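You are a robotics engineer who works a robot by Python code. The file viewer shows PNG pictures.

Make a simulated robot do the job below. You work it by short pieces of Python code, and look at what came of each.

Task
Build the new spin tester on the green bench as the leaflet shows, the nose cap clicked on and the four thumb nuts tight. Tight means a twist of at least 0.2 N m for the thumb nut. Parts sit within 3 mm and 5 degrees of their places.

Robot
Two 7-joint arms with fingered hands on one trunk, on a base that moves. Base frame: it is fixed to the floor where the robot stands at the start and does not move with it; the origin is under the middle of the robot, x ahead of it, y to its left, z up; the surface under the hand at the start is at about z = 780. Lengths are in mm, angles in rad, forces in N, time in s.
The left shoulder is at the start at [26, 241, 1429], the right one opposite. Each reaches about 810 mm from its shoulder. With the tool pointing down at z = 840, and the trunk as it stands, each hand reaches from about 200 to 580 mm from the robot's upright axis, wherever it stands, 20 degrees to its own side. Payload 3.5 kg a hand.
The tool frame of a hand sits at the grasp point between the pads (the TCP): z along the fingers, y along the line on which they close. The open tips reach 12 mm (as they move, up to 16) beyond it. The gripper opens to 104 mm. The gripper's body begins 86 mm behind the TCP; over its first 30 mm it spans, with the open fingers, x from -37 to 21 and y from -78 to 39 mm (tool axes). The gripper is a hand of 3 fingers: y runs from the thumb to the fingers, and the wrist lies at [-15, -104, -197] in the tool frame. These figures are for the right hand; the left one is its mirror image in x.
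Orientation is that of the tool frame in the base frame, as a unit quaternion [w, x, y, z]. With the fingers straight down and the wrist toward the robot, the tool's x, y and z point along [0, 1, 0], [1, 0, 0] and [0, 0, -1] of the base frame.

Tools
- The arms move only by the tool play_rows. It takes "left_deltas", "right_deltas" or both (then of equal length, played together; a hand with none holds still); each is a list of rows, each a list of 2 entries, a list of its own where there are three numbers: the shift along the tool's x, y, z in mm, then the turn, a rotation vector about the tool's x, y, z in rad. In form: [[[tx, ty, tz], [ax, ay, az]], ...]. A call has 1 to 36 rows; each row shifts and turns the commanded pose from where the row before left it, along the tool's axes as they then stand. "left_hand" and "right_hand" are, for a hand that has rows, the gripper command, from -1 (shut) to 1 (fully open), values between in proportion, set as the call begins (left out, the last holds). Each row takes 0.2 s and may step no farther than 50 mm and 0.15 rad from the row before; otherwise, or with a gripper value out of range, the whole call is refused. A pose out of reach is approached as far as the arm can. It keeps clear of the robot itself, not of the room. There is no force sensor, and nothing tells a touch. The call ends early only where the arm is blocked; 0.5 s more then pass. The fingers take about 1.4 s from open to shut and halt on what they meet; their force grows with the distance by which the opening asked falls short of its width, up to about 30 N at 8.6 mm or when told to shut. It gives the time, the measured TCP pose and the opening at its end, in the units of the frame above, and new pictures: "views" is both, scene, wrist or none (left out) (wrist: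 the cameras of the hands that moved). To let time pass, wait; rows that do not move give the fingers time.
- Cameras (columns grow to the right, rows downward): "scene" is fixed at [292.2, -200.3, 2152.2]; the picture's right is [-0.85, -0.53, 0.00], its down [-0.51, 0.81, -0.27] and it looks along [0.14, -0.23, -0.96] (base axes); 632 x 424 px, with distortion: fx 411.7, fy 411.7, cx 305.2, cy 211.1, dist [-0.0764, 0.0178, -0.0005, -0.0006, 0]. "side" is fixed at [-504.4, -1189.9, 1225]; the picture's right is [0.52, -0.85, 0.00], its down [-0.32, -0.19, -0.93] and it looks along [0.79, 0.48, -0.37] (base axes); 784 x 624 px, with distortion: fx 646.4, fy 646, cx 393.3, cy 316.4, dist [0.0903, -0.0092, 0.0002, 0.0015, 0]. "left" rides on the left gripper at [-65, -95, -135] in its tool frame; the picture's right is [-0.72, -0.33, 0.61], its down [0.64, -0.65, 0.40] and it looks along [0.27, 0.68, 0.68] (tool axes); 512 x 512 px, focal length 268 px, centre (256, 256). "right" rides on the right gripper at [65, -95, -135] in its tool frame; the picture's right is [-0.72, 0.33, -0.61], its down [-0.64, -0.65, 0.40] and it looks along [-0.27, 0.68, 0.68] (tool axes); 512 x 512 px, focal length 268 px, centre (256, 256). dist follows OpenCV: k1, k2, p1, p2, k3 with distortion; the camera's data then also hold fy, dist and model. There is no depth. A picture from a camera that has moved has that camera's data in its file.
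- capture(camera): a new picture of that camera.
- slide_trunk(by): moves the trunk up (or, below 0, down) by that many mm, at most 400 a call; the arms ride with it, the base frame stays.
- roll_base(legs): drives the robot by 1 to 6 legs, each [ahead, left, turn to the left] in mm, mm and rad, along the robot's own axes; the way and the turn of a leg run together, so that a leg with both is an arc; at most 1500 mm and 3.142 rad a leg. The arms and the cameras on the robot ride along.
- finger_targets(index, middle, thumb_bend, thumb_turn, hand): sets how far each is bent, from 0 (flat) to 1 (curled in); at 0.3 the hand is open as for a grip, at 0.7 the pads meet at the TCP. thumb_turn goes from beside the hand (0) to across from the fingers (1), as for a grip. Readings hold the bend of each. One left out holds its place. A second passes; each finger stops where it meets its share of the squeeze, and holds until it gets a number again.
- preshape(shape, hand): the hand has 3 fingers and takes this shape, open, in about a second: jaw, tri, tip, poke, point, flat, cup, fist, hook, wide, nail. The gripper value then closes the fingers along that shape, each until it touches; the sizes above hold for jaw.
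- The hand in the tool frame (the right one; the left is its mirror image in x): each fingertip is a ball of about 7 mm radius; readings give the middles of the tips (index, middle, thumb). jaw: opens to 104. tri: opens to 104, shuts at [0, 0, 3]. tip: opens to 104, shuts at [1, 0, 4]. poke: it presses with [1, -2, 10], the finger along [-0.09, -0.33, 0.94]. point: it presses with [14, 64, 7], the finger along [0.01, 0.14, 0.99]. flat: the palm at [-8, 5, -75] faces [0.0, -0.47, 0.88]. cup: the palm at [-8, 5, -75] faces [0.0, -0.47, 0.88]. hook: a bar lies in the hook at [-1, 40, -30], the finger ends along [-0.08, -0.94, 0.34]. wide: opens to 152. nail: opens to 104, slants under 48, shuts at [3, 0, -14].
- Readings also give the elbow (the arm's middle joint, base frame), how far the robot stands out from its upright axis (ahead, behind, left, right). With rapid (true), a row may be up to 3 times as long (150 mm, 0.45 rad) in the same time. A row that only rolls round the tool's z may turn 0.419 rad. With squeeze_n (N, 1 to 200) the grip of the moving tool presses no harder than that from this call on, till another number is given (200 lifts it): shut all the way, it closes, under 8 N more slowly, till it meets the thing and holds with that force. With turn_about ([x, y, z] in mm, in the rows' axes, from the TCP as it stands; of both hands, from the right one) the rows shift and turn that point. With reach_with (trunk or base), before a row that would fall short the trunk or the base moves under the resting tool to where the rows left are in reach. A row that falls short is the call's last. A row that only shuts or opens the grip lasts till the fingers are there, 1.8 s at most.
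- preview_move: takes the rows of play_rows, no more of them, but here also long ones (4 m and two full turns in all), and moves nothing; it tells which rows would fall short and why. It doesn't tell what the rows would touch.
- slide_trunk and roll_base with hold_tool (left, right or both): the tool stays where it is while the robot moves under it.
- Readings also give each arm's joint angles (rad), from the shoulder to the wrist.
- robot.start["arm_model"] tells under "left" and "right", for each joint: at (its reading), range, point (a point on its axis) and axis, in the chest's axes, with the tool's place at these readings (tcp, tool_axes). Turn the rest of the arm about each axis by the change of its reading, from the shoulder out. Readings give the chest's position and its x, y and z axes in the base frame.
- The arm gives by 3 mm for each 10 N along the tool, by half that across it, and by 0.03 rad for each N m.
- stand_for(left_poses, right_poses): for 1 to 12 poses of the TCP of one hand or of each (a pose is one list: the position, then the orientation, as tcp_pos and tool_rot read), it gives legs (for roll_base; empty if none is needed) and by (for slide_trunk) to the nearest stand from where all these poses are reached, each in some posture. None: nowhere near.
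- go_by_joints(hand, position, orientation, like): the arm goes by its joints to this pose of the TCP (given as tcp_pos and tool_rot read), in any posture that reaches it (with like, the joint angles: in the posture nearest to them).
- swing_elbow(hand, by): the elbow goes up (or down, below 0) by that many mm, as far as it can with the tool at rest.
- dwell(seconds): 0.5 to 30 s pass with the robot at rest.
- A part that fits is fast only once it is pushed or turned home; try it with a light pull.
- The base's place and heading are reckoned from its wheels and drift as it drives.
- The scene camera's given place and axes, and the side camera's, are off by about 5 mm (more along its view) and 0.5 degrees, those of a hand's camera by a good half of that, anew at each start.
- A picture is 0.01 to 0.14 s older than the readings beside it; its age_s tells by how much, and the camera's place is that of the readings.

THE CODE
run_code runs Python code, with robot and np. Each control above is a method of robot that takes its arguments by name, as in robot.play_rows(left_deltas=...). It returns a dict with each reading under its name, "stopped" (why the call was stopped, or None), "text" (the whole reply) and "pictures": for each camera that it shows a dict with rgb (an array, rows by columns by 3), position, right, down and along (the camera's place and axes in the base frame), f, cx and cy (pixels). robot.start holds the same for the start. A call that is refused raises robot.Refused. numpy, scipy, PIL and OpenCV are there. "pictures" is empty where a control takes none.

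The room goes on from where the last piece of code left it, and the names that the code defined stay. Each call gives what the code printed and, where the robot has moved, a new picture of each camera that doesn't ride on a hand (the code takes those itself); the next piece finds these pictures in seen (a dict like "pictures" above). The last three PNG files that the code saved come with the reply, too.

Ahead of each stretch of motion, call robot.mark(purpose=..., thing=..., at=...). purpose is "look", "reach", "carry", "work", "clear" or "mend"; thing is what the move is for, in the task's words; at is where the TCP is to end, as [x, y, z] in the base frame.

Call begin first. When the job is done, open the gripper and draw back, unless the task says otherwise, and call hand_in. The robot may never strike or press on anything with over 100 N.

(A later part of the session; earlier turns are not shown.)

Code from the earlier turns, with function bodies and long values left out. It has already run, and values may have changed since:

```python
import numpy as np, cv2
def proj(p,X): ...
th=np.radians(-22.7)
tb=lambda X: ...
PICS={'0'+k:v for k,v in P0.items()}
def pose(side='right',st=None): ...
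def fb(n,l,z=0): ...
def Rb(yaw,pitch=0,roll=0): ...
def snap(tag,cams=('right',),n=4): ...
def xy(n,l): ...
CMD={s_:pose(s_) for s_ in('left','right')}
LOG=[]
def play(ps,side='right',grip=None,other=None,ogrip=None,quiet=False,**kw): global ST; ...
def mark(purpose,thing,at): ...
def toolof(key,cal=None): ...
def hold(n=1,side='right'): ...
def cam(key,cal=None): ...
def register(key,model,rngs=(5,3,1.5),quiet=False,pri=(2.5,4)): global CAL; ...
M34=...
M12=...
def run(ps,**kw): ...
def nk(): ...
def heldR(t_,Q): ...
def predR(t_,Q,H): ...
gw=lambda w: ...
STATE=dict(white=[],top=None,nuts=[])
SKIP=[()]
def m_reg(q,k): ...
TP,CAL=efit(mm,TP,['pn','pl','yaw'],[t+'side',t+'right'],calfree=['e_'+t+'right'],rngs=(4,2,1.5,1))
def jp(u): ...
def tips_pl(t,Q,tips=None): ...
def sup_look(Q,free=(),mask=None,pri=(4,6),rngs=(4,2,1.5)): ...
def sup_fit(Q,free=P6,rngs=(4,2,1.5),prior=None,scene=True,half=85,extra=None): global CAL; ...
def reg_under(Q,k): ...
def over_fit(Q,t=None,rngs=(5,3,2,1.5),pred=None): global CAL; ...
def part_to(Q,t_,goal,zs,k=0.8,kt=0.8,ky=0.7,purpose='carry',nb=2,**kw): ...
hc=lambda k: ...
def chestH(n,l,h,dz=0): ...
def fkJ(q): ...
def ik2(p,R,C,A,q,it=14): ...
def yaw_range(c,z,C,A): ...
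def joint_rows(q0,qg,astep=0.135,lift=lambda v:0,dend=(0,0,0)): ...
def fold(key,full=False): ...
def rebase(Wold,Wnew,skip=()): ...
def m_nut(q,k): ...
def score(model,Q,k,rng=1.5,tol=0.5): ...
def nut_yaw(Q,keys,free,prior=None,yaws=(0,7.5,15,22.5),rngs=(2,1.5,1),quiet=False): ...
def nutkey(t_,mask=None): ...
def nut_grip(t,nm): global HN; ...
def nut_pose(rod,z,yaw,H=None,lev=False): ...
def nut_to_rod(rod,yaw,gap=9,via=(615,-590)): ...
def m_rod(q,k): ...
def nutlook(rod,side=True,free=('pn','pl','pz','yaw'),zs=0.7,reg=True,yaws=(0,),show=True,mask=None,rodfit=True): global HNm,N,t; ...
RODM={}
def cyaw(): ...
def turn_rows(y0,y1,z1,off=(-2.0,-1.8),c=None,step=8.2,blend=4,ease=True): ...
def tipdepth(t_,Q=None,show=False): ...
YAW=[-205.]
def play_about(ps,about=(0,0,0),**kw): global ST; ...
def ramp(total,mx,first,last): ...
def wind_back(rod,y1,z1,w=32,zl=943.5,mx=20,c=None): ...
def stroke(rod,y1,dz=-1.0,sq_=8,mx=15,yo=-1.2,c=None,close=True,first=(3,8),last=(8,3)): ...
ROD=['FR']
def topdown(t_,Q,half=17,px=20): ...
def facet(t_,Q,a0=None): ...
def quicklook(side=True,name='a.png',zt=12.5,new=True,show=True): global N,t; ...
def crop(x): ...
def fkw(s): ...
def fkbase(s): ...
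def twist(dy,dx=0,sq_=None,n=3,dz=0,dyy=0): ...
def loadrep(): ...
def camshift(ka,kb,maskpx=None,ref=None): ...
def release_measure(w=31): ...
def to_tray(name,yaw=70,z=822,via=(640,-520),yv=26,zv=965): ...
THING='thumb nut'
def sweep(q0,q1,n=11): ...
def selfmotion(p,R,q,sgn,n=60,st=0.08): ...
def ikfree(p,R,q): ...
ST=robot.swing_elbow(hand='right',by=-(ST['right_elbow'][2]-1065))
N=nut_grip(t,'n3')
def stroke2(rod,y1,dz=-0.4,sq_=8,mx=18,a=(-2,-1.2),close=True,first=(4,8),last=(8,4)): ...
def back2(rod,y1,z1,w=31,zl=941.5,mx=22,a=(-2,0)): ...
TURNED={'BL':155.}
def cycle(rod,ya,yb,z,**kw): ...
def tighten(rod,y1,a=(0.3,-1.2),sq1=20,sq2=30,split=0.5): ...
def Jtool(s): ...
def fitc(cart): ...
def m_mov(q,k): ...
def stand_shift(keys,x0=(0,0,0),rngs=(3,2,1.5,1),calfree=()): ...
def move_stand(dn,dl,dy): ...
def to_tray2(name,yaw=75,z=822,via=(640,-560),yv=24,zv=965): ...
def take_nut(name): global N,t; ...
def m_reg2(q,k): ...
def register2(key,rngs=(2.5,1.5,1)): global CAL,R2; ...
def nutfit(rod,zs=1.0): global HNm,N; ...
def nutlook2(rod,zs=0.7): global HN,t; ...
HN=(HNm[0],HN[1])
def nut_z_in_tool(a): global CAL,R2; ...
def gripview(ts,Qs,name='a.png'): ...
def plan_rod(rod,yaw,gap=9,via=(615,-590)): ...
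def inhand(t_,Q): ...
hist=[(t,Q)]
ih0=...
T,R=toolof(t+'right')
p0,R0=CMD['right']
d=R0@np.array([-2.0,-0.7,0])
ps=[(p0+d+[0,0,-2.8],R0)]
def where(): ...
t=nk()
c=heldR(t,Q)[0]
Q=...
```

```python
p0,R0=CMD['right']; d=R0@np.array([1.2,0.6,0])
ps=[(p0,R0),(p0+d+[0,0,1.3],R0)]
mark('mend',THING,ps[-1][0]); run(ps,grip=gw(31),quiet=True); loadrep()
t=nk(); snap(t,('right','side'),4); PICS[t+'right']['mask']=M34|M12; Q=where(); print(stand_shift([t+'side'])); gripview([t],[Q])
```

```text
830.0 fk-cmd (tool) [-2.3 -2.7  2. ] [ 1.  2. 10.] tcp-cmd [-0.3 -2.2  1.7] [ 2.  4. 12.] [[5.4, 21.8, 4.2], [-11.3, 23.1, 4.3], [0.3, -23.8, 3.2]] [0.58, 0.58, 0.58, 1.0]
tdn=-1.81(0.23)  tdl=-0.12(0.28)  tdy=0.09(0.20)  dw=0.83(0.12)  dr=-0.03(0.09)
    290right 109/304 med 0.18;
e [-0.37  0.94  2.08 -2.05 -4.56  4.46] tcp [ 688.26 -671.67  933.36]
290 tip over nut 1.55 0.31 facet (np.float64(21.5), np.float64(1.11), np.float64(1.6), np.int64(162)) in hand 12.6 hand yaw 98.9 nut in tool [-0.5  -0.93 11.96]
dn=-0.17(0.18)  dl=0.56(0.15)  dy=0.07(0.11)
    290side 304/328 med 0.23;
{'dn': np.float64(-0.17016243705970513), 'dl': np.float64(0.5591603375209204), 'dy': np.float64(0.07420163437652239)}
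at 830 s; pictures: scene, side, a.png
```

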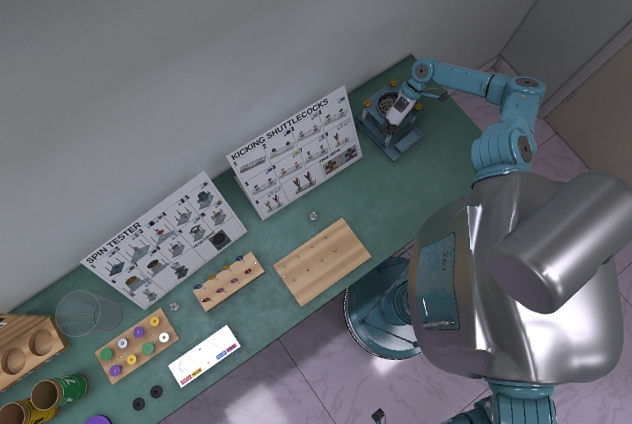

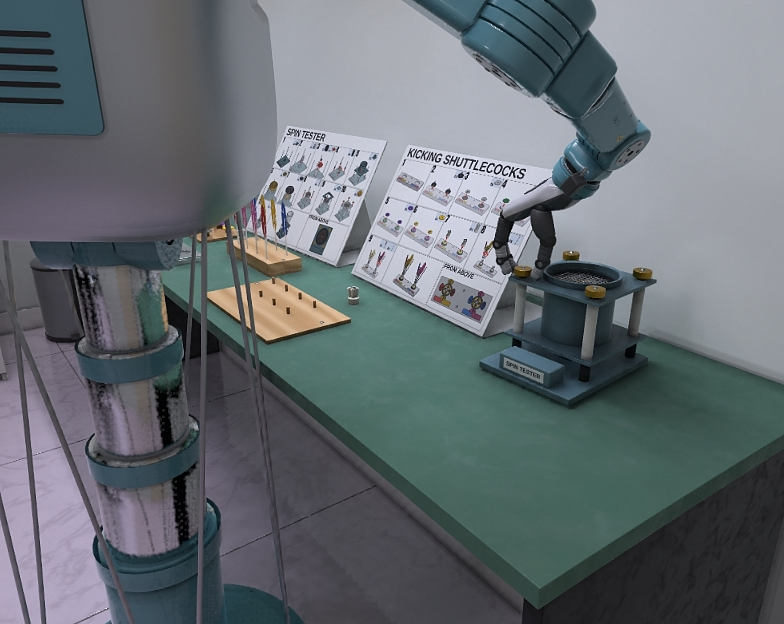

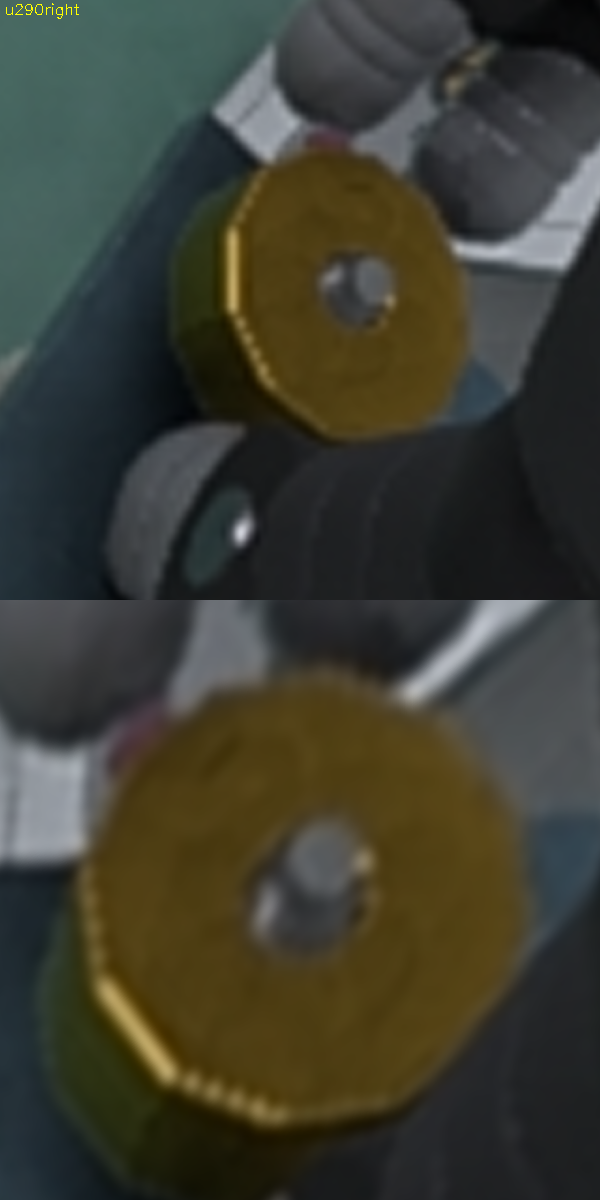

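```python
def handshift(t0,t1,box):
    x0,y0,x1,y1=box; A=cv2.cvtColor(PICS[t0+'side']['rgb'],cv2.COLOR_RGB2GRAY).astype(np.float32); B=cv2.cvtColor(PICS[t1+'side']['rgb'],cv2.COLOR_RGB2GRAY).astype(np.float32)
    W=np.array([[1,0,x0],[0,1,y0]],np.float32); _,W=cv2.findTransformECC(A[y0:y1,x0:x1].copy(),B,W,cv2.MOTION_TRANSLATION,(3,100,1e-6),None,1)
    p=cam(t0+'side'); X=fb(*RODM[ROD[0]],1000); s=np.linalg.norm(proj(p,X+[0,0,1])[0]-proj(p,X)[0])
    return np.round((W[:,2]-[x0,y0])*[1,-1]/s,2)
for k in ('286','288','289','290'): print(k,handshift('287',k,(528,186,556,206)),handshift('287',k,(533,212,553,232)))
for k in ('287','288','290'):
    Qq=predR(k,N,(np.array([-1,-1,13]),HN[1])); h,d,Qq=tipdepth(k,Qq); print(k,facet(k,Qq))
```

```text
286 [0.86 1.57] [1.2 1.8]
288 [ 2.12 -2.18] [ 2.02 -1.67]
289 [ 2.96 -1.29] [ 1.54 -1.6 ]
290 [ 1.89 -1.75] [ 0.45 -0.36]
287 (np.float64(16.0), np.float64(0.96), np.float64(1.46), np.int64(134))
288 (np.float64(19.0), np.float64(1.26), np.float64(1.62), np.int64(164))
290 (np.float64(21.5), np.float64(1.13), np.float64(1.63), np.int64(160))
at 830 s; pictures: none, as the robot has not moved
```

```python
p0,R0=CMD['right']; d=R0@np.array([-0.3,0.4,0])
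ps=[(p0+d+[0,0,1.3],R0)]
mark('work',THING,ps[-1][0]); run(ps*2,grip=-1,squeeze_n=8,quiet=True); loadrep()
QA=quicklook(zt=14.3,show=False); tA=t; print(handshift('287',t,(528,186,556,206)))
f=np.array(ST['right_fingertips']); gap=f[:2,1].mean()-f[2,1]; print('gap',gap)
if gap>30:
    twist(-16,sq_=12,n=3)
    Q=quicklook(show=False,zt=14.3)
gripview([tA,t],[QA,Q])
```

```text
830.9 fk-cmd (tool) [-1.9 -1.9  1.2] [-2.  2. 10.] tcp-cmd [ 0.1 -2.1  0.8] [-2.  0. 10.] [[5.8, 15.3, 3.6], [-10.8, 12.9, 3.9], [-0.7, -23.7, 3.0]] [0.63, 0.65, 0.59, 1.0]
291 tip over nut 2.0 0.21 facet (np.float64(22.0), np.float64(0.86), np.float64(1.44), np.int64(154)) in hand 13.3 hand yaw 98.7 nut in tool [-0.59 -1.93 14.3 ]
[ 0.64 -0.04]
gap 37.8
832.1 fk-cmd (tool) [-0.8 -0.7  2.1] [0. 6. 5.] tcp-cmd [ 0.8 -2.4  0.8] [ 1. 10.  6.] [[5.9, 12.4, 3.1], [-10.8, 12.9, 3.9], [-1.8, -20.3, 3.5]] [0.66, 0.65, 0.62, 1.0]
292 tip over nut 1.05 1.13 facet (np.float64(20.5), np.float64(0.78), np.float64(1.24), np.int64(127)) in hand 27.4 hand yaw 83.1 nut in tool [-2.32 -2.49 14.3 ]
at 832 s; pictures: scene, side, a.png
```

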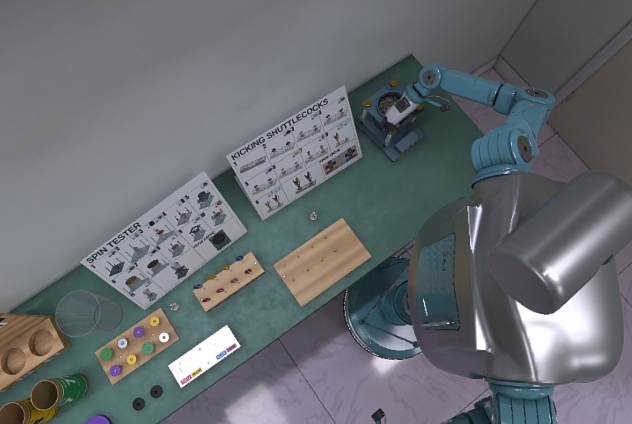

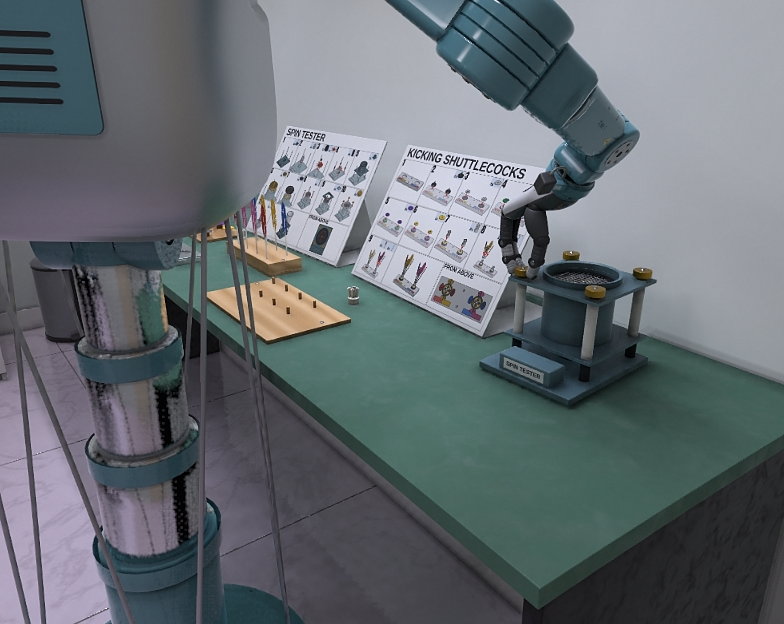

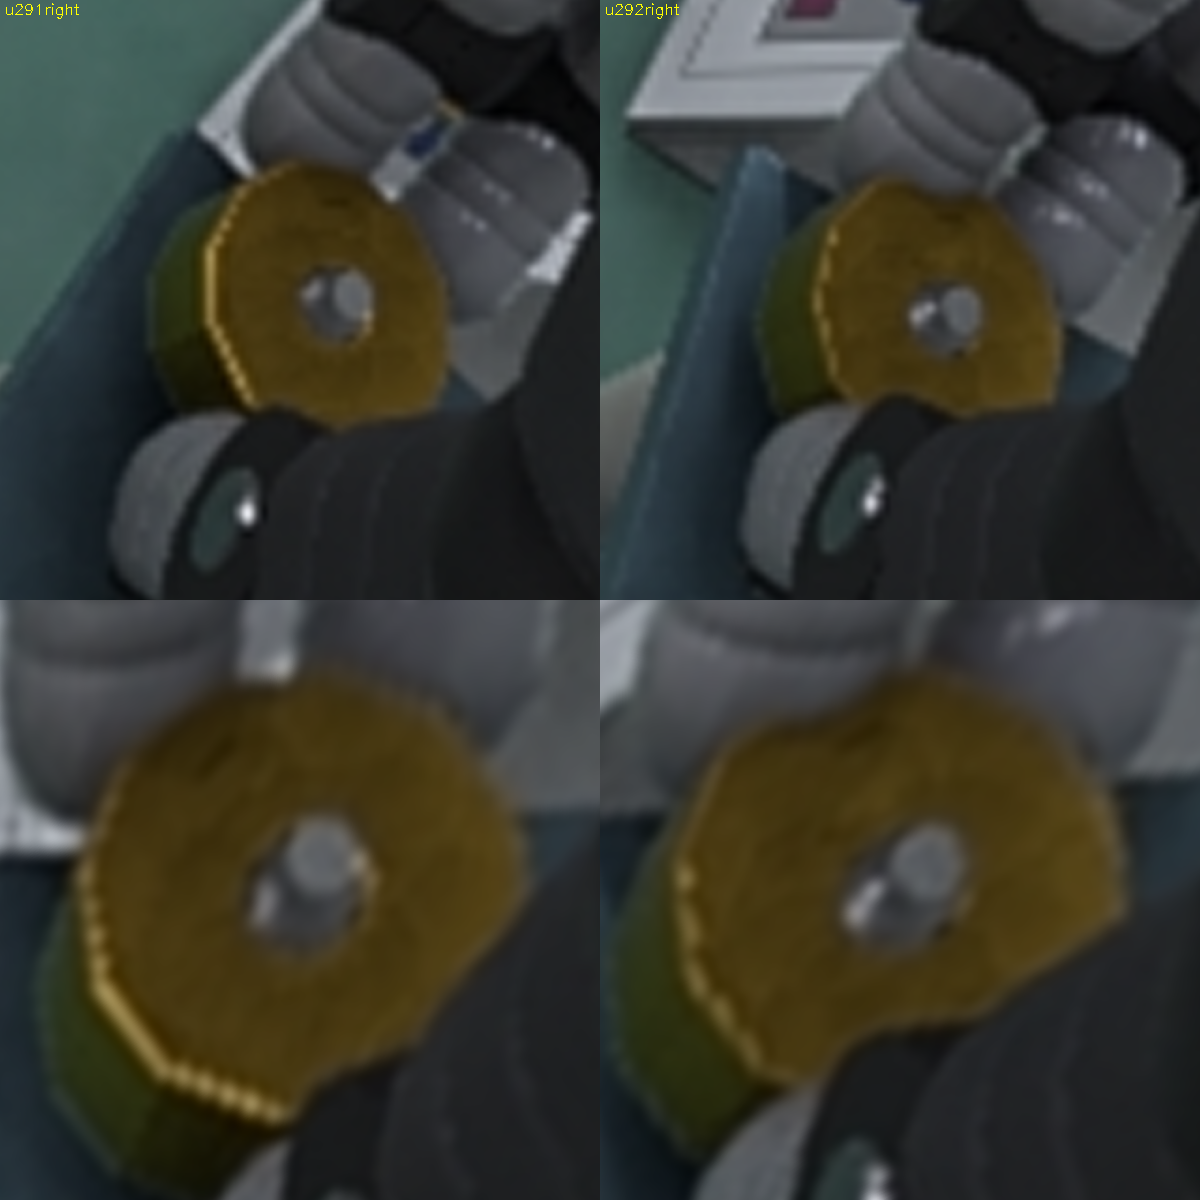

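```python
tA=t; QA=Q
twist(-16,dx=-1.8,dyy=-0.8,sq_=18,n=3)
Q=quicklook(show=False,zt=14.3); gripview([tA,t],[QA,Q])
```

```text
833.1 fk-cmd (tool) [ 2.3 -0.7  1.3] [-2.  6.  5.] tcp-cmd [-0.1 -2.4  2.3] [-4.  6.  8.] [[7.6, 12.2, 4.5], [-10.8, 12.9, 3.9], [-1.1, -19.4, 2.9]] [0.67, 0.66, 0.62, 1.0]
293 tip over nut 0.4 0.48 facet (np.float64(5.5), np.float64(1.15), np.float64(1.27), np.int64(129)) in hand 28.6 hand yaw 66.9 nut in tool [-2.2  -1.32 14.3 ]
at 833 s; pictures: scene, side, a.png
```

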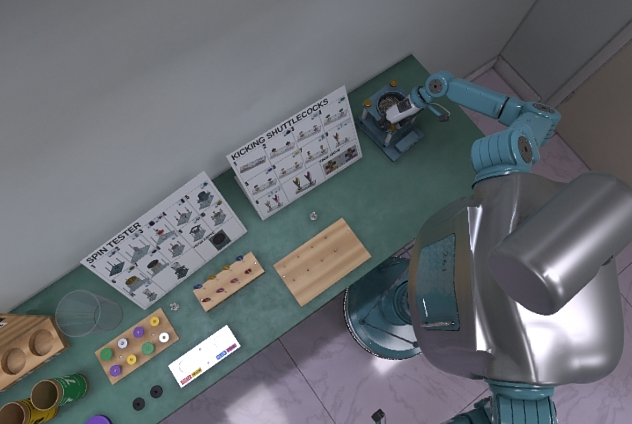

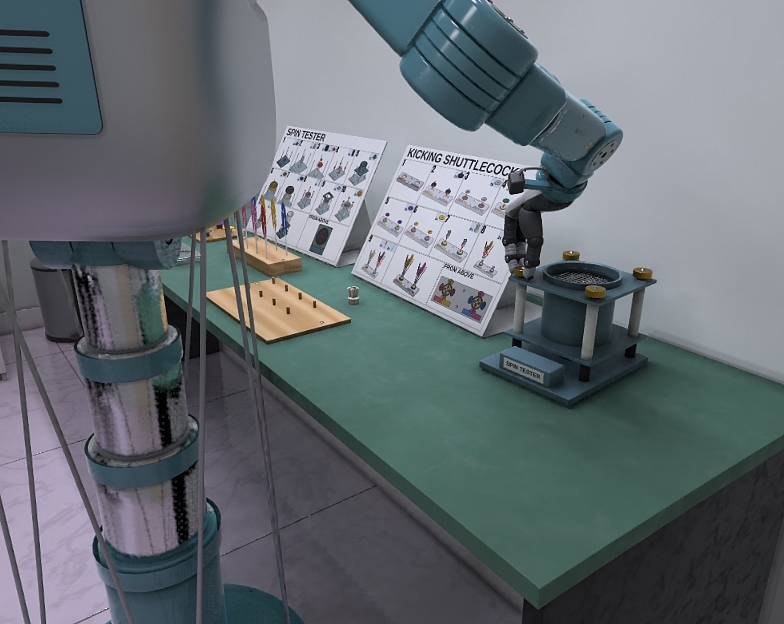

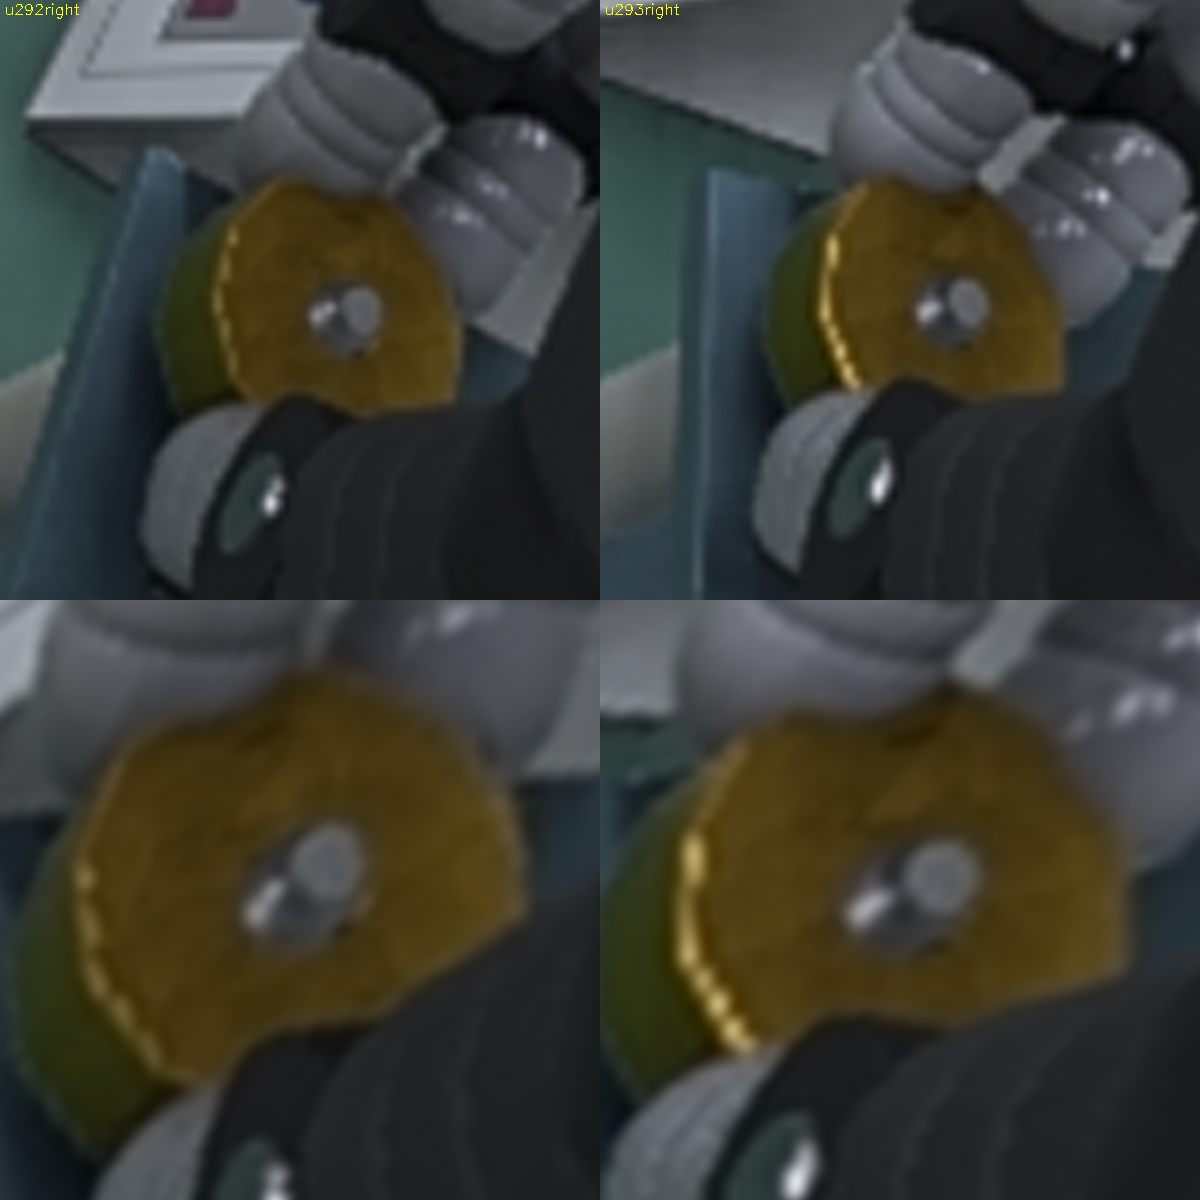

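```python
tA=t; QA=Q
twist(-16,dx=-1.2,dyy=0,sq_=23,n=3)
Q=quicklook(show=False,zt=14.3); gripview([tA,t],[QA,Q])
```

```text
834.2 fk-cmd (tool) [ 2.8 -1.2  0.8] [1. 7. 4.] tcp-cmd [ 0.8 -2.6  2.2] [1. 9. 5.] [[6.2, 12.0, 4.1], [-12.0, 12.3, 3.1], [-0.7, -18.1, 2.8]] [0.66, 0.66, 0.62, 1.0]
294 tip over nut 0.85 0.11 facet (np.float64(4.0), np.float64(1.1), np.float64(1.24), np.int64(106)) in hand 12.9 hand yaw 51.1 nut in tool [-2.82 -1.01 14.29]
at 834 s; pictures: scene, side, a.png
```

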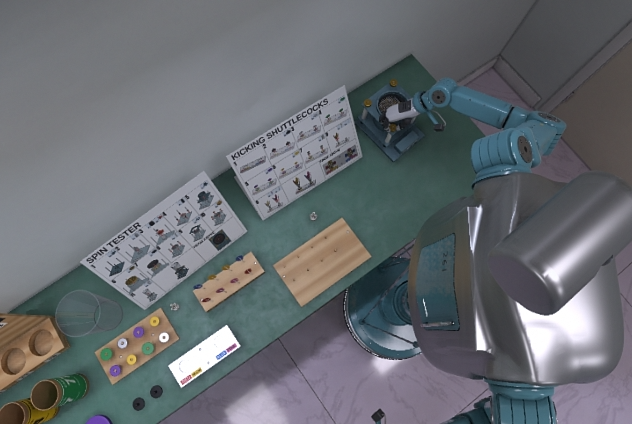

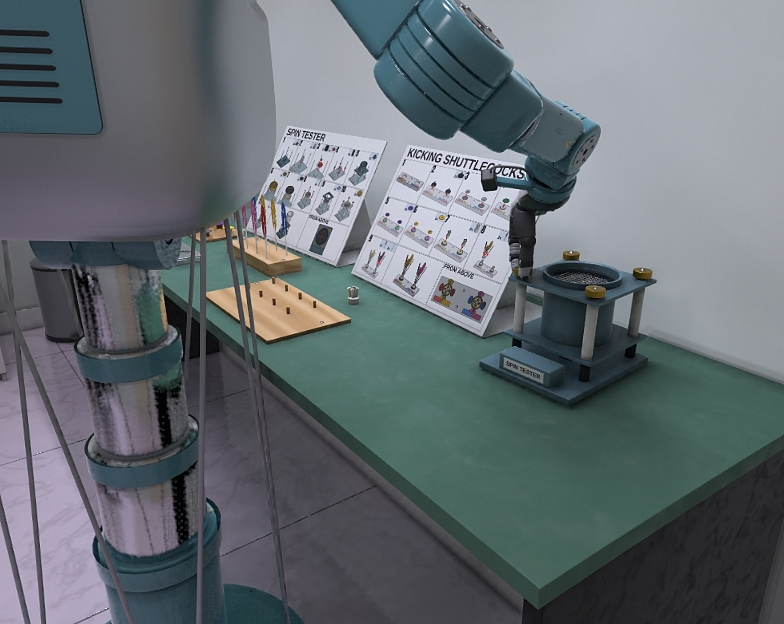

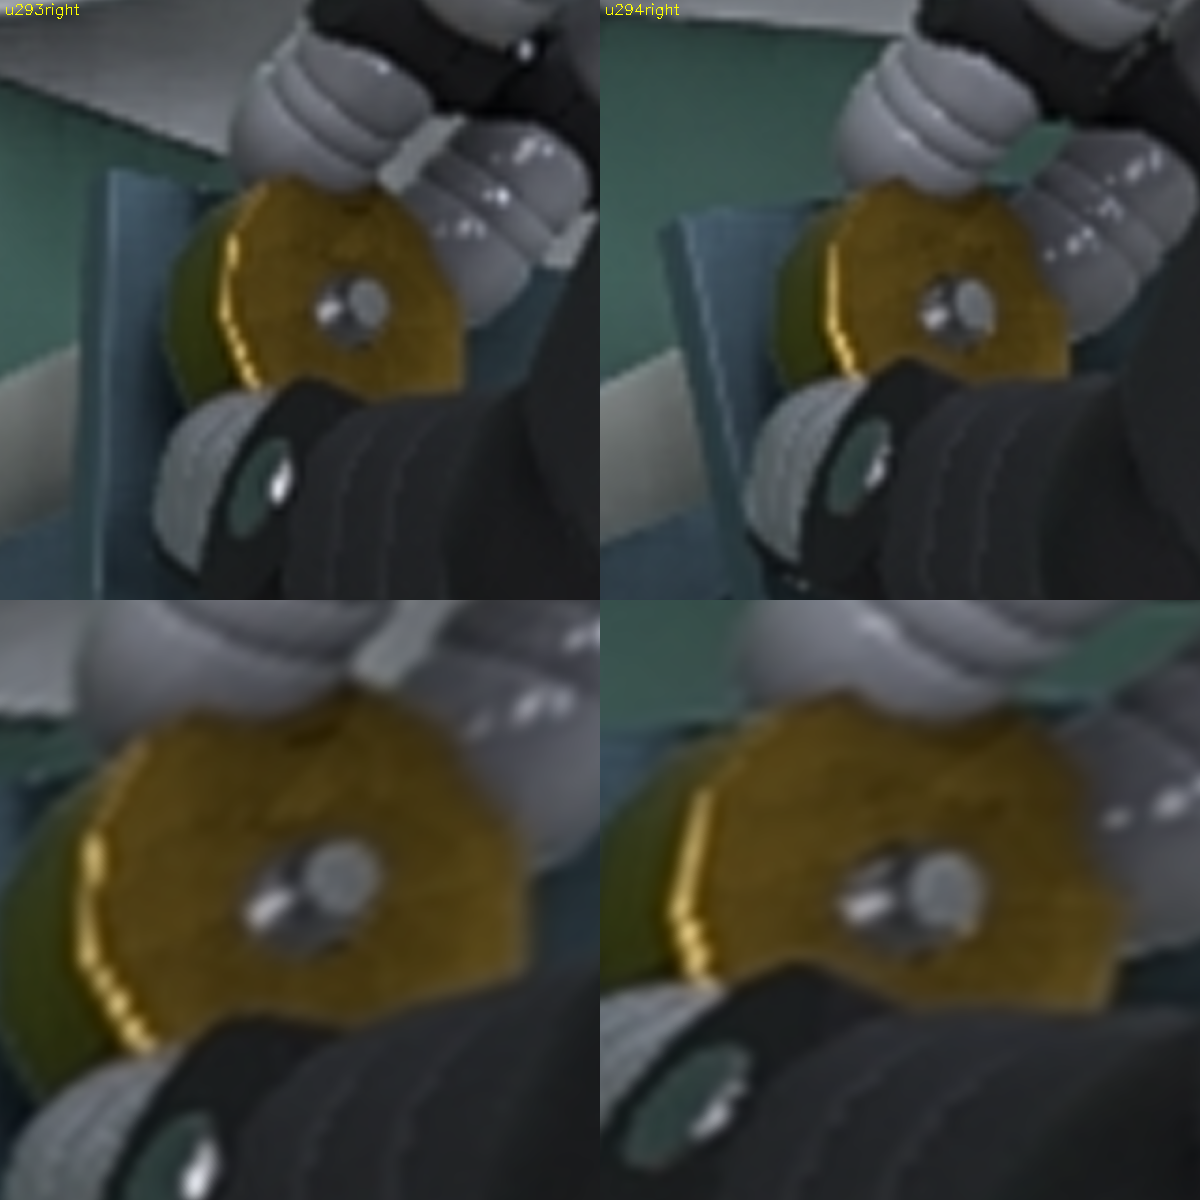

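```python
tA=t; QA=Q
twist(-16,dx=-1.0,dyy=0,n=3)
Q=quicklook(show=False,zt=14.3); gripview([tA,t],[QA,Q]); print(stand_shift([t+'side']))
```

```text
835.3 fk-cmd (tool) [ 1.9 -2.3  1.6] [-0.  7.  4.] tcp-cmd [-0.2 -2.6  2.7] [1. 7. 4.] [[10.2, 10.3, 3.0], [-10.8, 11.5, 3.7], [-1.7, -17.9, 1.6]] [0.68, 0.66, 0.62, 1.0]
295 tip over nut 0.45 0.5 facet (np.float64(26.5), np.float64(1.31), np.float64(1.59), np.int64(122)) in hand 21.3 hand yaw 35.2 nut in tool [-1.95 -0.94 14.3 ]
dn=-0.13(0.19)  dl=0.66(0.15)  dy=0.11(0.11)
    295side 308/328 med 0.27;
{'dn': np.float64(-0.1340832685647827), 'dl': np.float64(0.6555805095435234), 'dy': np.float64(0.11441343324739428)}
at 835 s; pictures: scene, side, a.png
```

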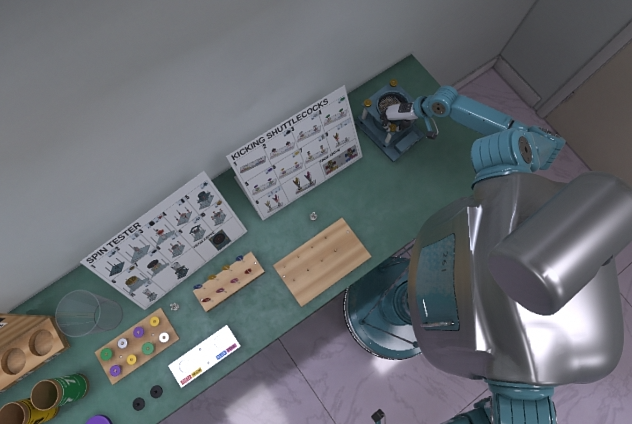

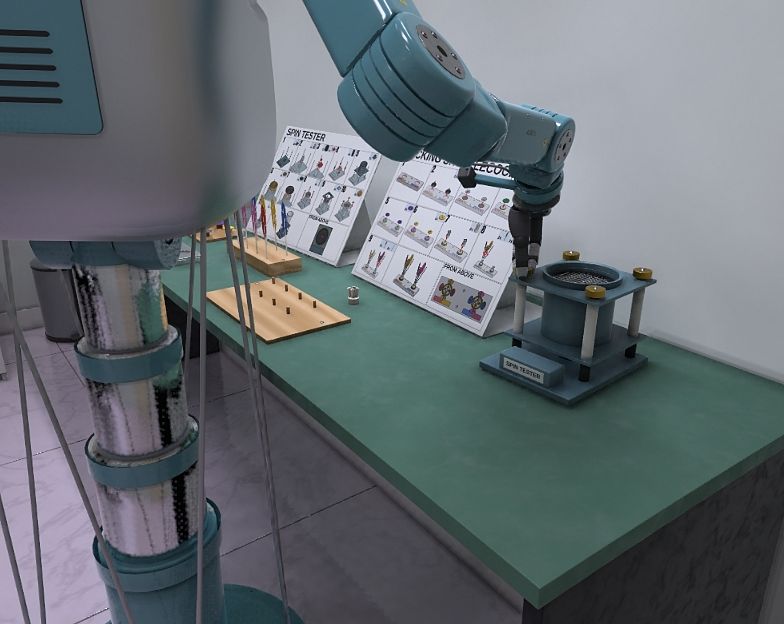

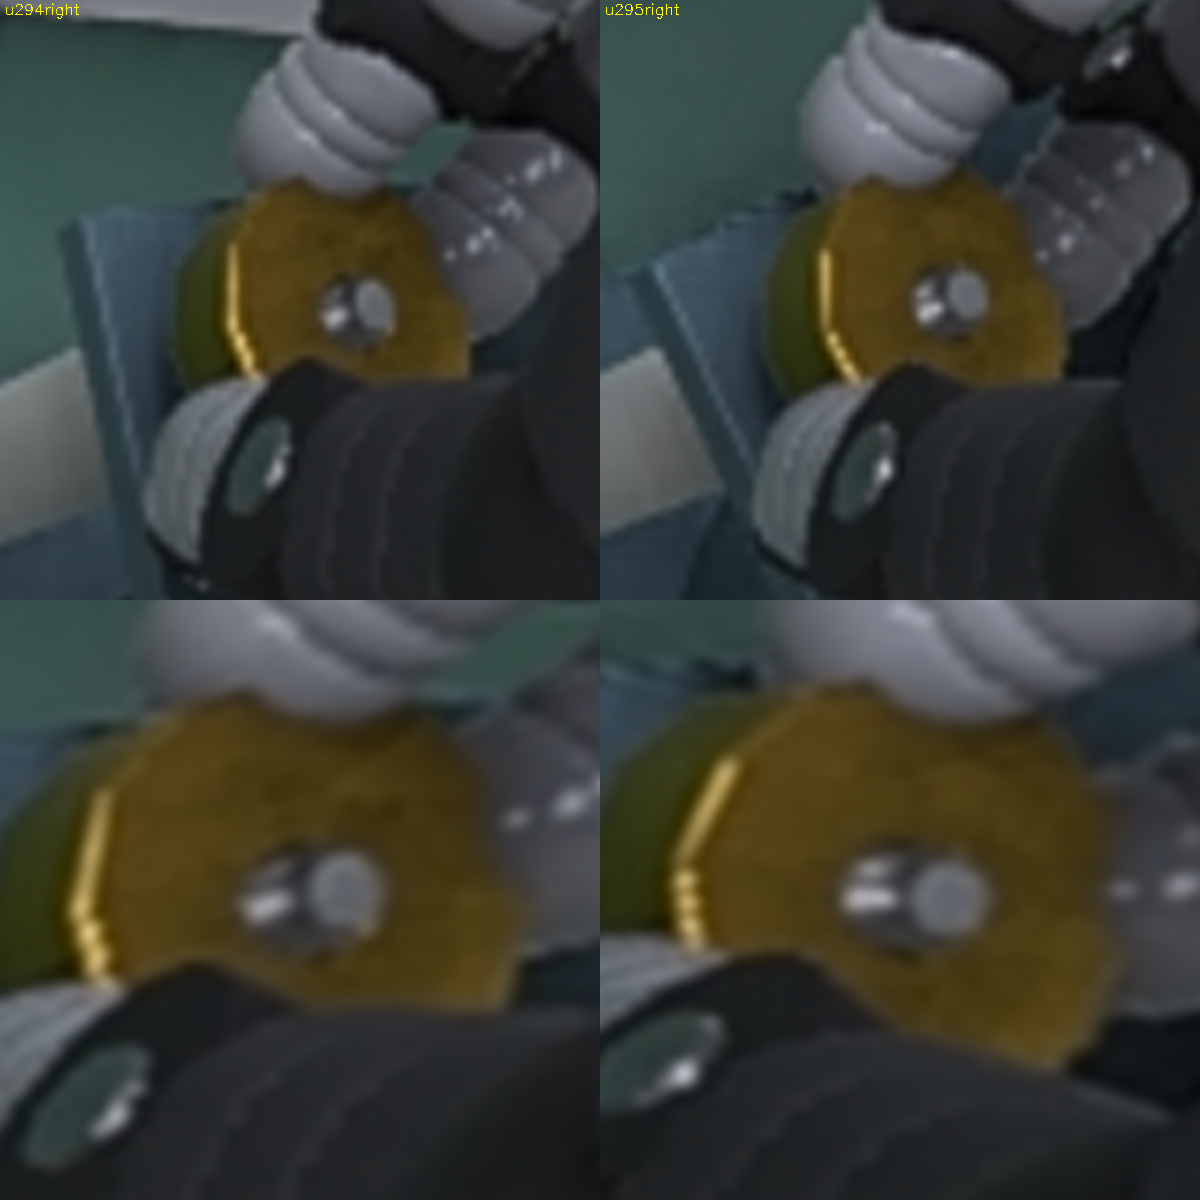

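```python
tA=t; QA=Q
twist(-14,dx=-0.8,dyy=0,sq_=26,n=3)
Q=quicklook(show=False,zt=14.3); gripview([tA,t],[QA,Q]); print(stand_shift([t+'side']))
```

```text
836.4 fk-cmd (tool) [-2.  -0.7  1.2] [ 0.  6. -2.] tcp-cmd [-2.9 -0.4 -0.3] [ 2.  7. -1.] [[4.5, 13.1, 4.9], [-11.7, 9.3, 3.5], [-0.9, -19.5, 3.2]] [0.66, 0.7, 0.62, 1.0]
296 tip over nut -3.0 1.77 facet (np.float64(25.5), np.float64(1.07), np.float64(1.84), np.int64(29)) in hand 4.2 hand yaw 21.3 nut in tool [-1.45  0.93 14.3 ]
dn=-0.13(0.19)  dl=0.65(0.15)  dy=0.10(0.11)
    296side 303/328 med 0.26;
{'dn': np.float64(-0.13377314069748736), 'dl': np.float64(0.6452576612188057), 'dy': np.float64(0.10208733119660796)}
at 836 s; pictures: scene, side, a.png
```

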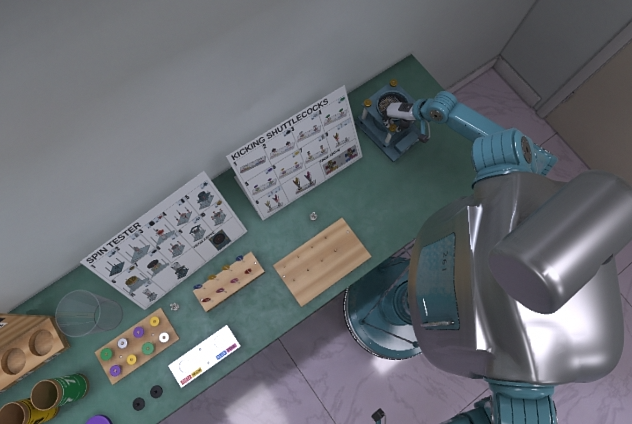

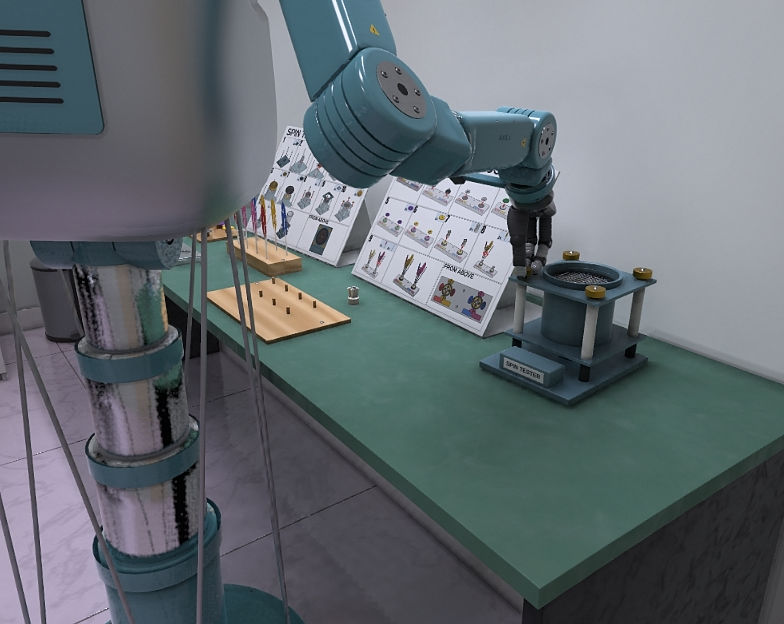

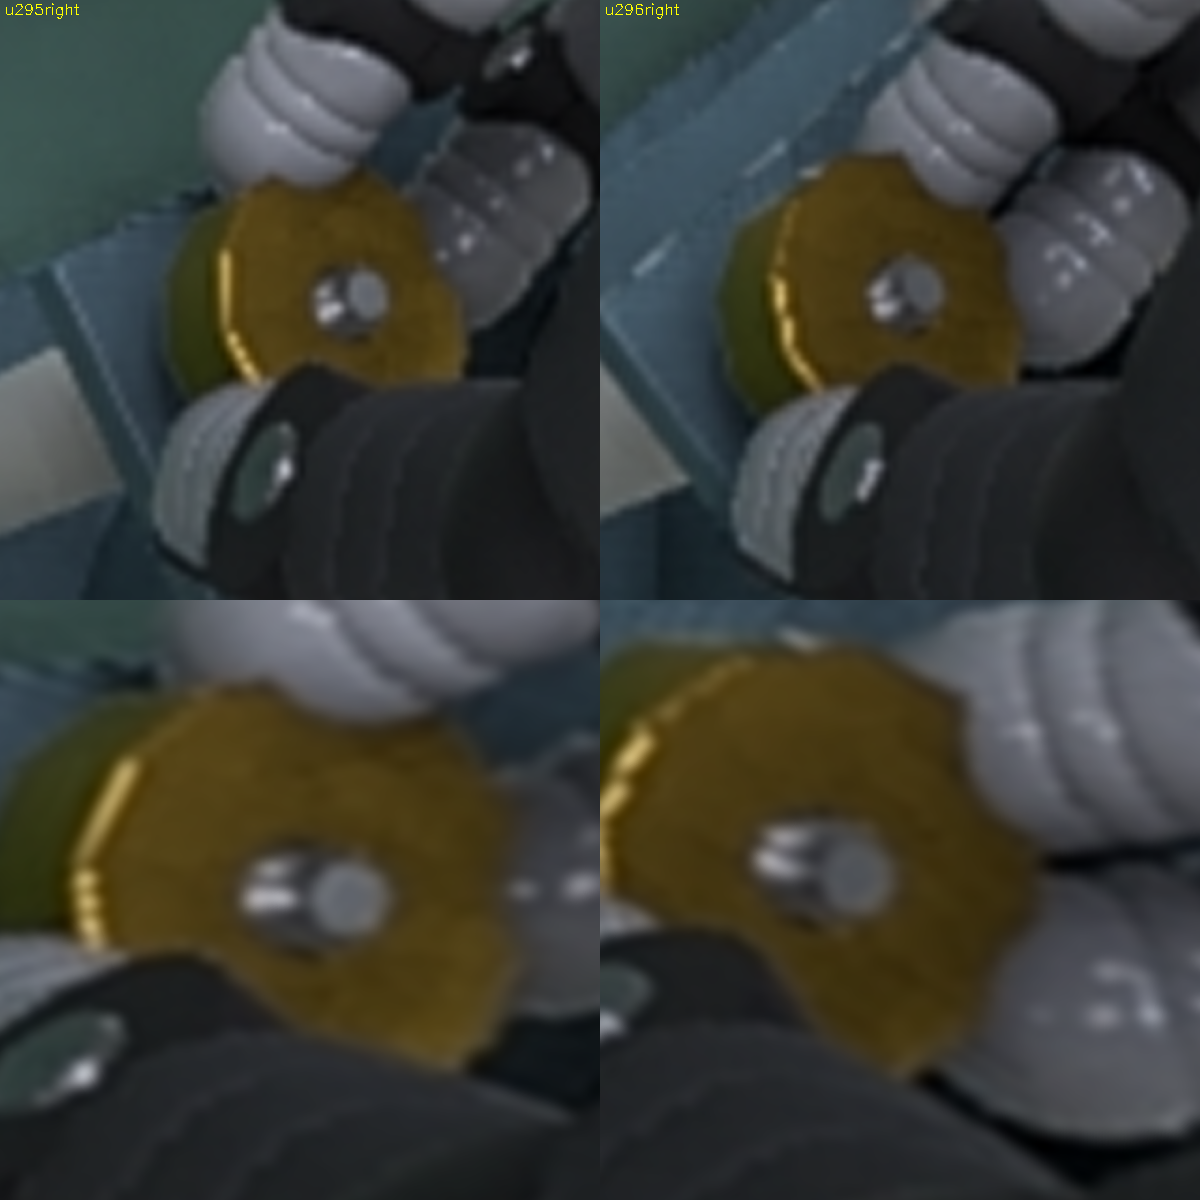

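```python
x=release_measure(); print(np.round(x,2)); Q=quicklook(new=False,zt=14.3)
```

```text
837.8 fk-cmd (tool) [-2.8 -0.1  1.1] [-1.  4. 13.] tcp-cmd [-3.2  0.1  0.4] [ 0.  6. 13.] [[6.2, 23.0, 4.4], [-11.6, 21.4, 5.1], [0.1, -24.5, 3.3]] [0.58, 0.59, 0.57, 1.0]
dq [  7.  -7.   3.   3. -17.  -5.  14.]
297 tip over nut -3.0 2.04 facet (np.float64(10.0), np.float64(0.12), np.float64(0.25), np.int64(19)) in hand 19.4 hand yaw 20.6 nut in tool [ 0.02 -0.02 12.51]
shift (tool) [-0.57  1.29  0.07] turn mrad [-2.72 -1.4  11.3 ] sd [0.05 0.05 0.05 0.12 0.24 0.1 ] n 307 17 205 med 0.17179924810446323
twist held about 0.377 N m; side force [ 3.79 -8.63]
[-0.57  1.29  0.07 -2.72 -1.4  11.3 ]
297 tip over nut -3.0 3.56 facet (np.float64(6.0), np.float64(0.1), np.float64(0.22), np.int64(15)) in hand 15.4 hand yaw 20.6 nut in tool [-2.24 -1.01 14.3 ]
at 838 s; pictures: scene, side, a.png
```

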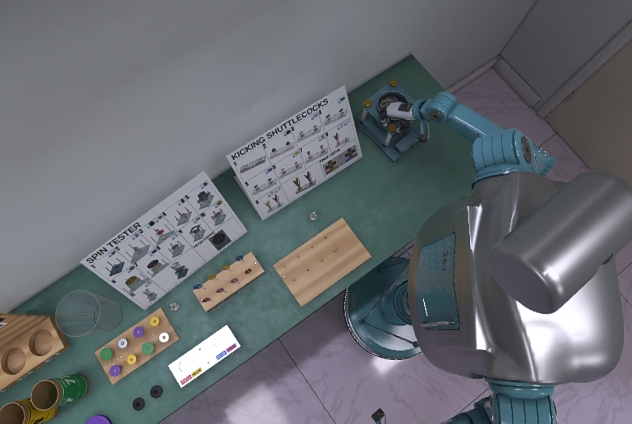

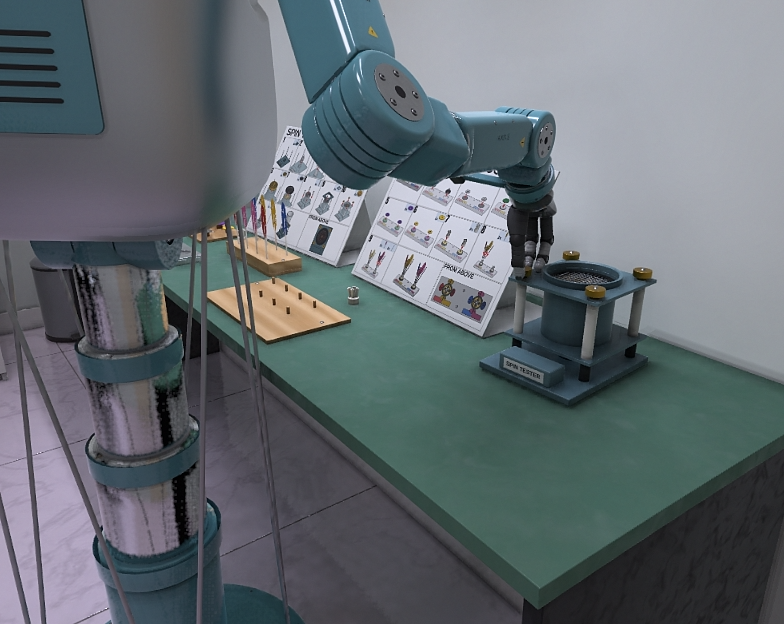

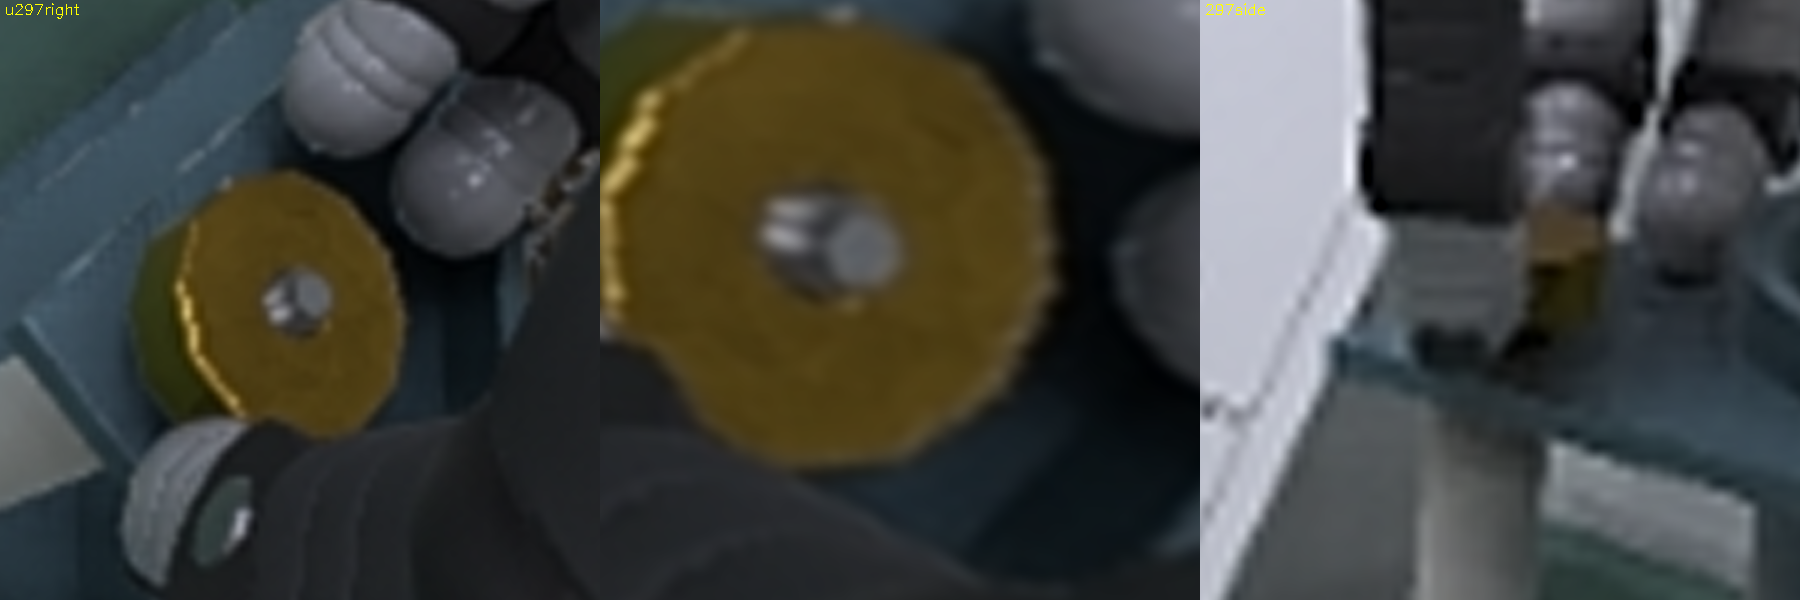

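```python
STATE['nuts'].append('FL'); SKIP[0]=('FL',)
CAL['e_'+t+'right']=np.zeros(6); register(t+'right',m_reg,rngs=(4,2.5),quiet=True); register2(t+'right')
T,R=toolof(t+'right'); print('true',np.round(tb(T),1),'cmd',np.round(tb(CMD['right'][0]),1),'reading',np.round(tb(pose('right')[0]),1), 'rod in tool',R.T@(np.r_[xy(*RODM['FL']),921.4]-T))
for k in ('226','227','231'):
    T,R=toolof(k+'right'); print(k,np.round(tb(T),1))
for side,(p,R),s in LOG:
    if 601<s['clock']<613: print(s['clock'],np.round(tb(p),1),np.round(tb(np.array(s['right_tcp_pos'])),1),s['right_joint angles'])
```

```text
tdn=-2.60(0.22)  tdl=0.71(0.21)  tdy=0.25(0.18)  dw=0.35(0.15)  dr=0.07(0.18)
    297right 122/328 med 0.24;
e [-0.88 -0.15  3.19 -2.07 -0.48  6.32] tcp [ 695.09 -673.6   935.12]
true [ 695.1 -673.6  935.1] cmd [ 694.8 -673.3  932.9] reading [ 696.  -676.3  932.5] rod in tool [ 2.98 -4.44 13.71]
226 [ 810.8 -658.4  934.8]
227 [ 812.5 -657.7  936.5]
231 [ 810.8 -659.1  936.9]
601.2 [ 810.7 -657.9  934.6] [ 812.  -661.4  929.4] [-0.867, 0.972, 0.501, 1.468, 1.585, -0.482, -0.55]
603.2 [ 811.9 -658.5  934.6] [ 814.3 -661.1  931.2] [-0.557, 0.592, 0.592, 1.737, 0.347, -0.97, 0.756]
604.4 [ 811.8 -660.7  934.6] [ 815. -661.  932.] [-0.419, 0.51, 0.578, 1.752, 0.127, -1.194, 0.995]
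605.9 [ 809.9 -662.3  934.6] [ 816.8 -660.6  932.3] [-0.183, 0.426, 0.567, 1.676, -0.138, -1.508, 1.295]
607.3 [ 809.9 -662.3  934.6] [ 812.  -664.9  931.2] [-0.195, 0.438, 0.552, 1.674, -0.133, -1.529, 1.314]
609.8 [ 811.3 -660.   934.2] [ 812.4 -663.   931.6] [-0.785, 0.81, 0.56, 1.632, 0.833, -0.613, 0.305]
612.0 [ 811.5 -660.4  934.2] [ 815.7 -661.3  932.2] [-0.494, 0.548, 0.597, 1.744, 0.257, -1.058, 0.838]
at 838 s; pictures: none, as the robot has not moved
```

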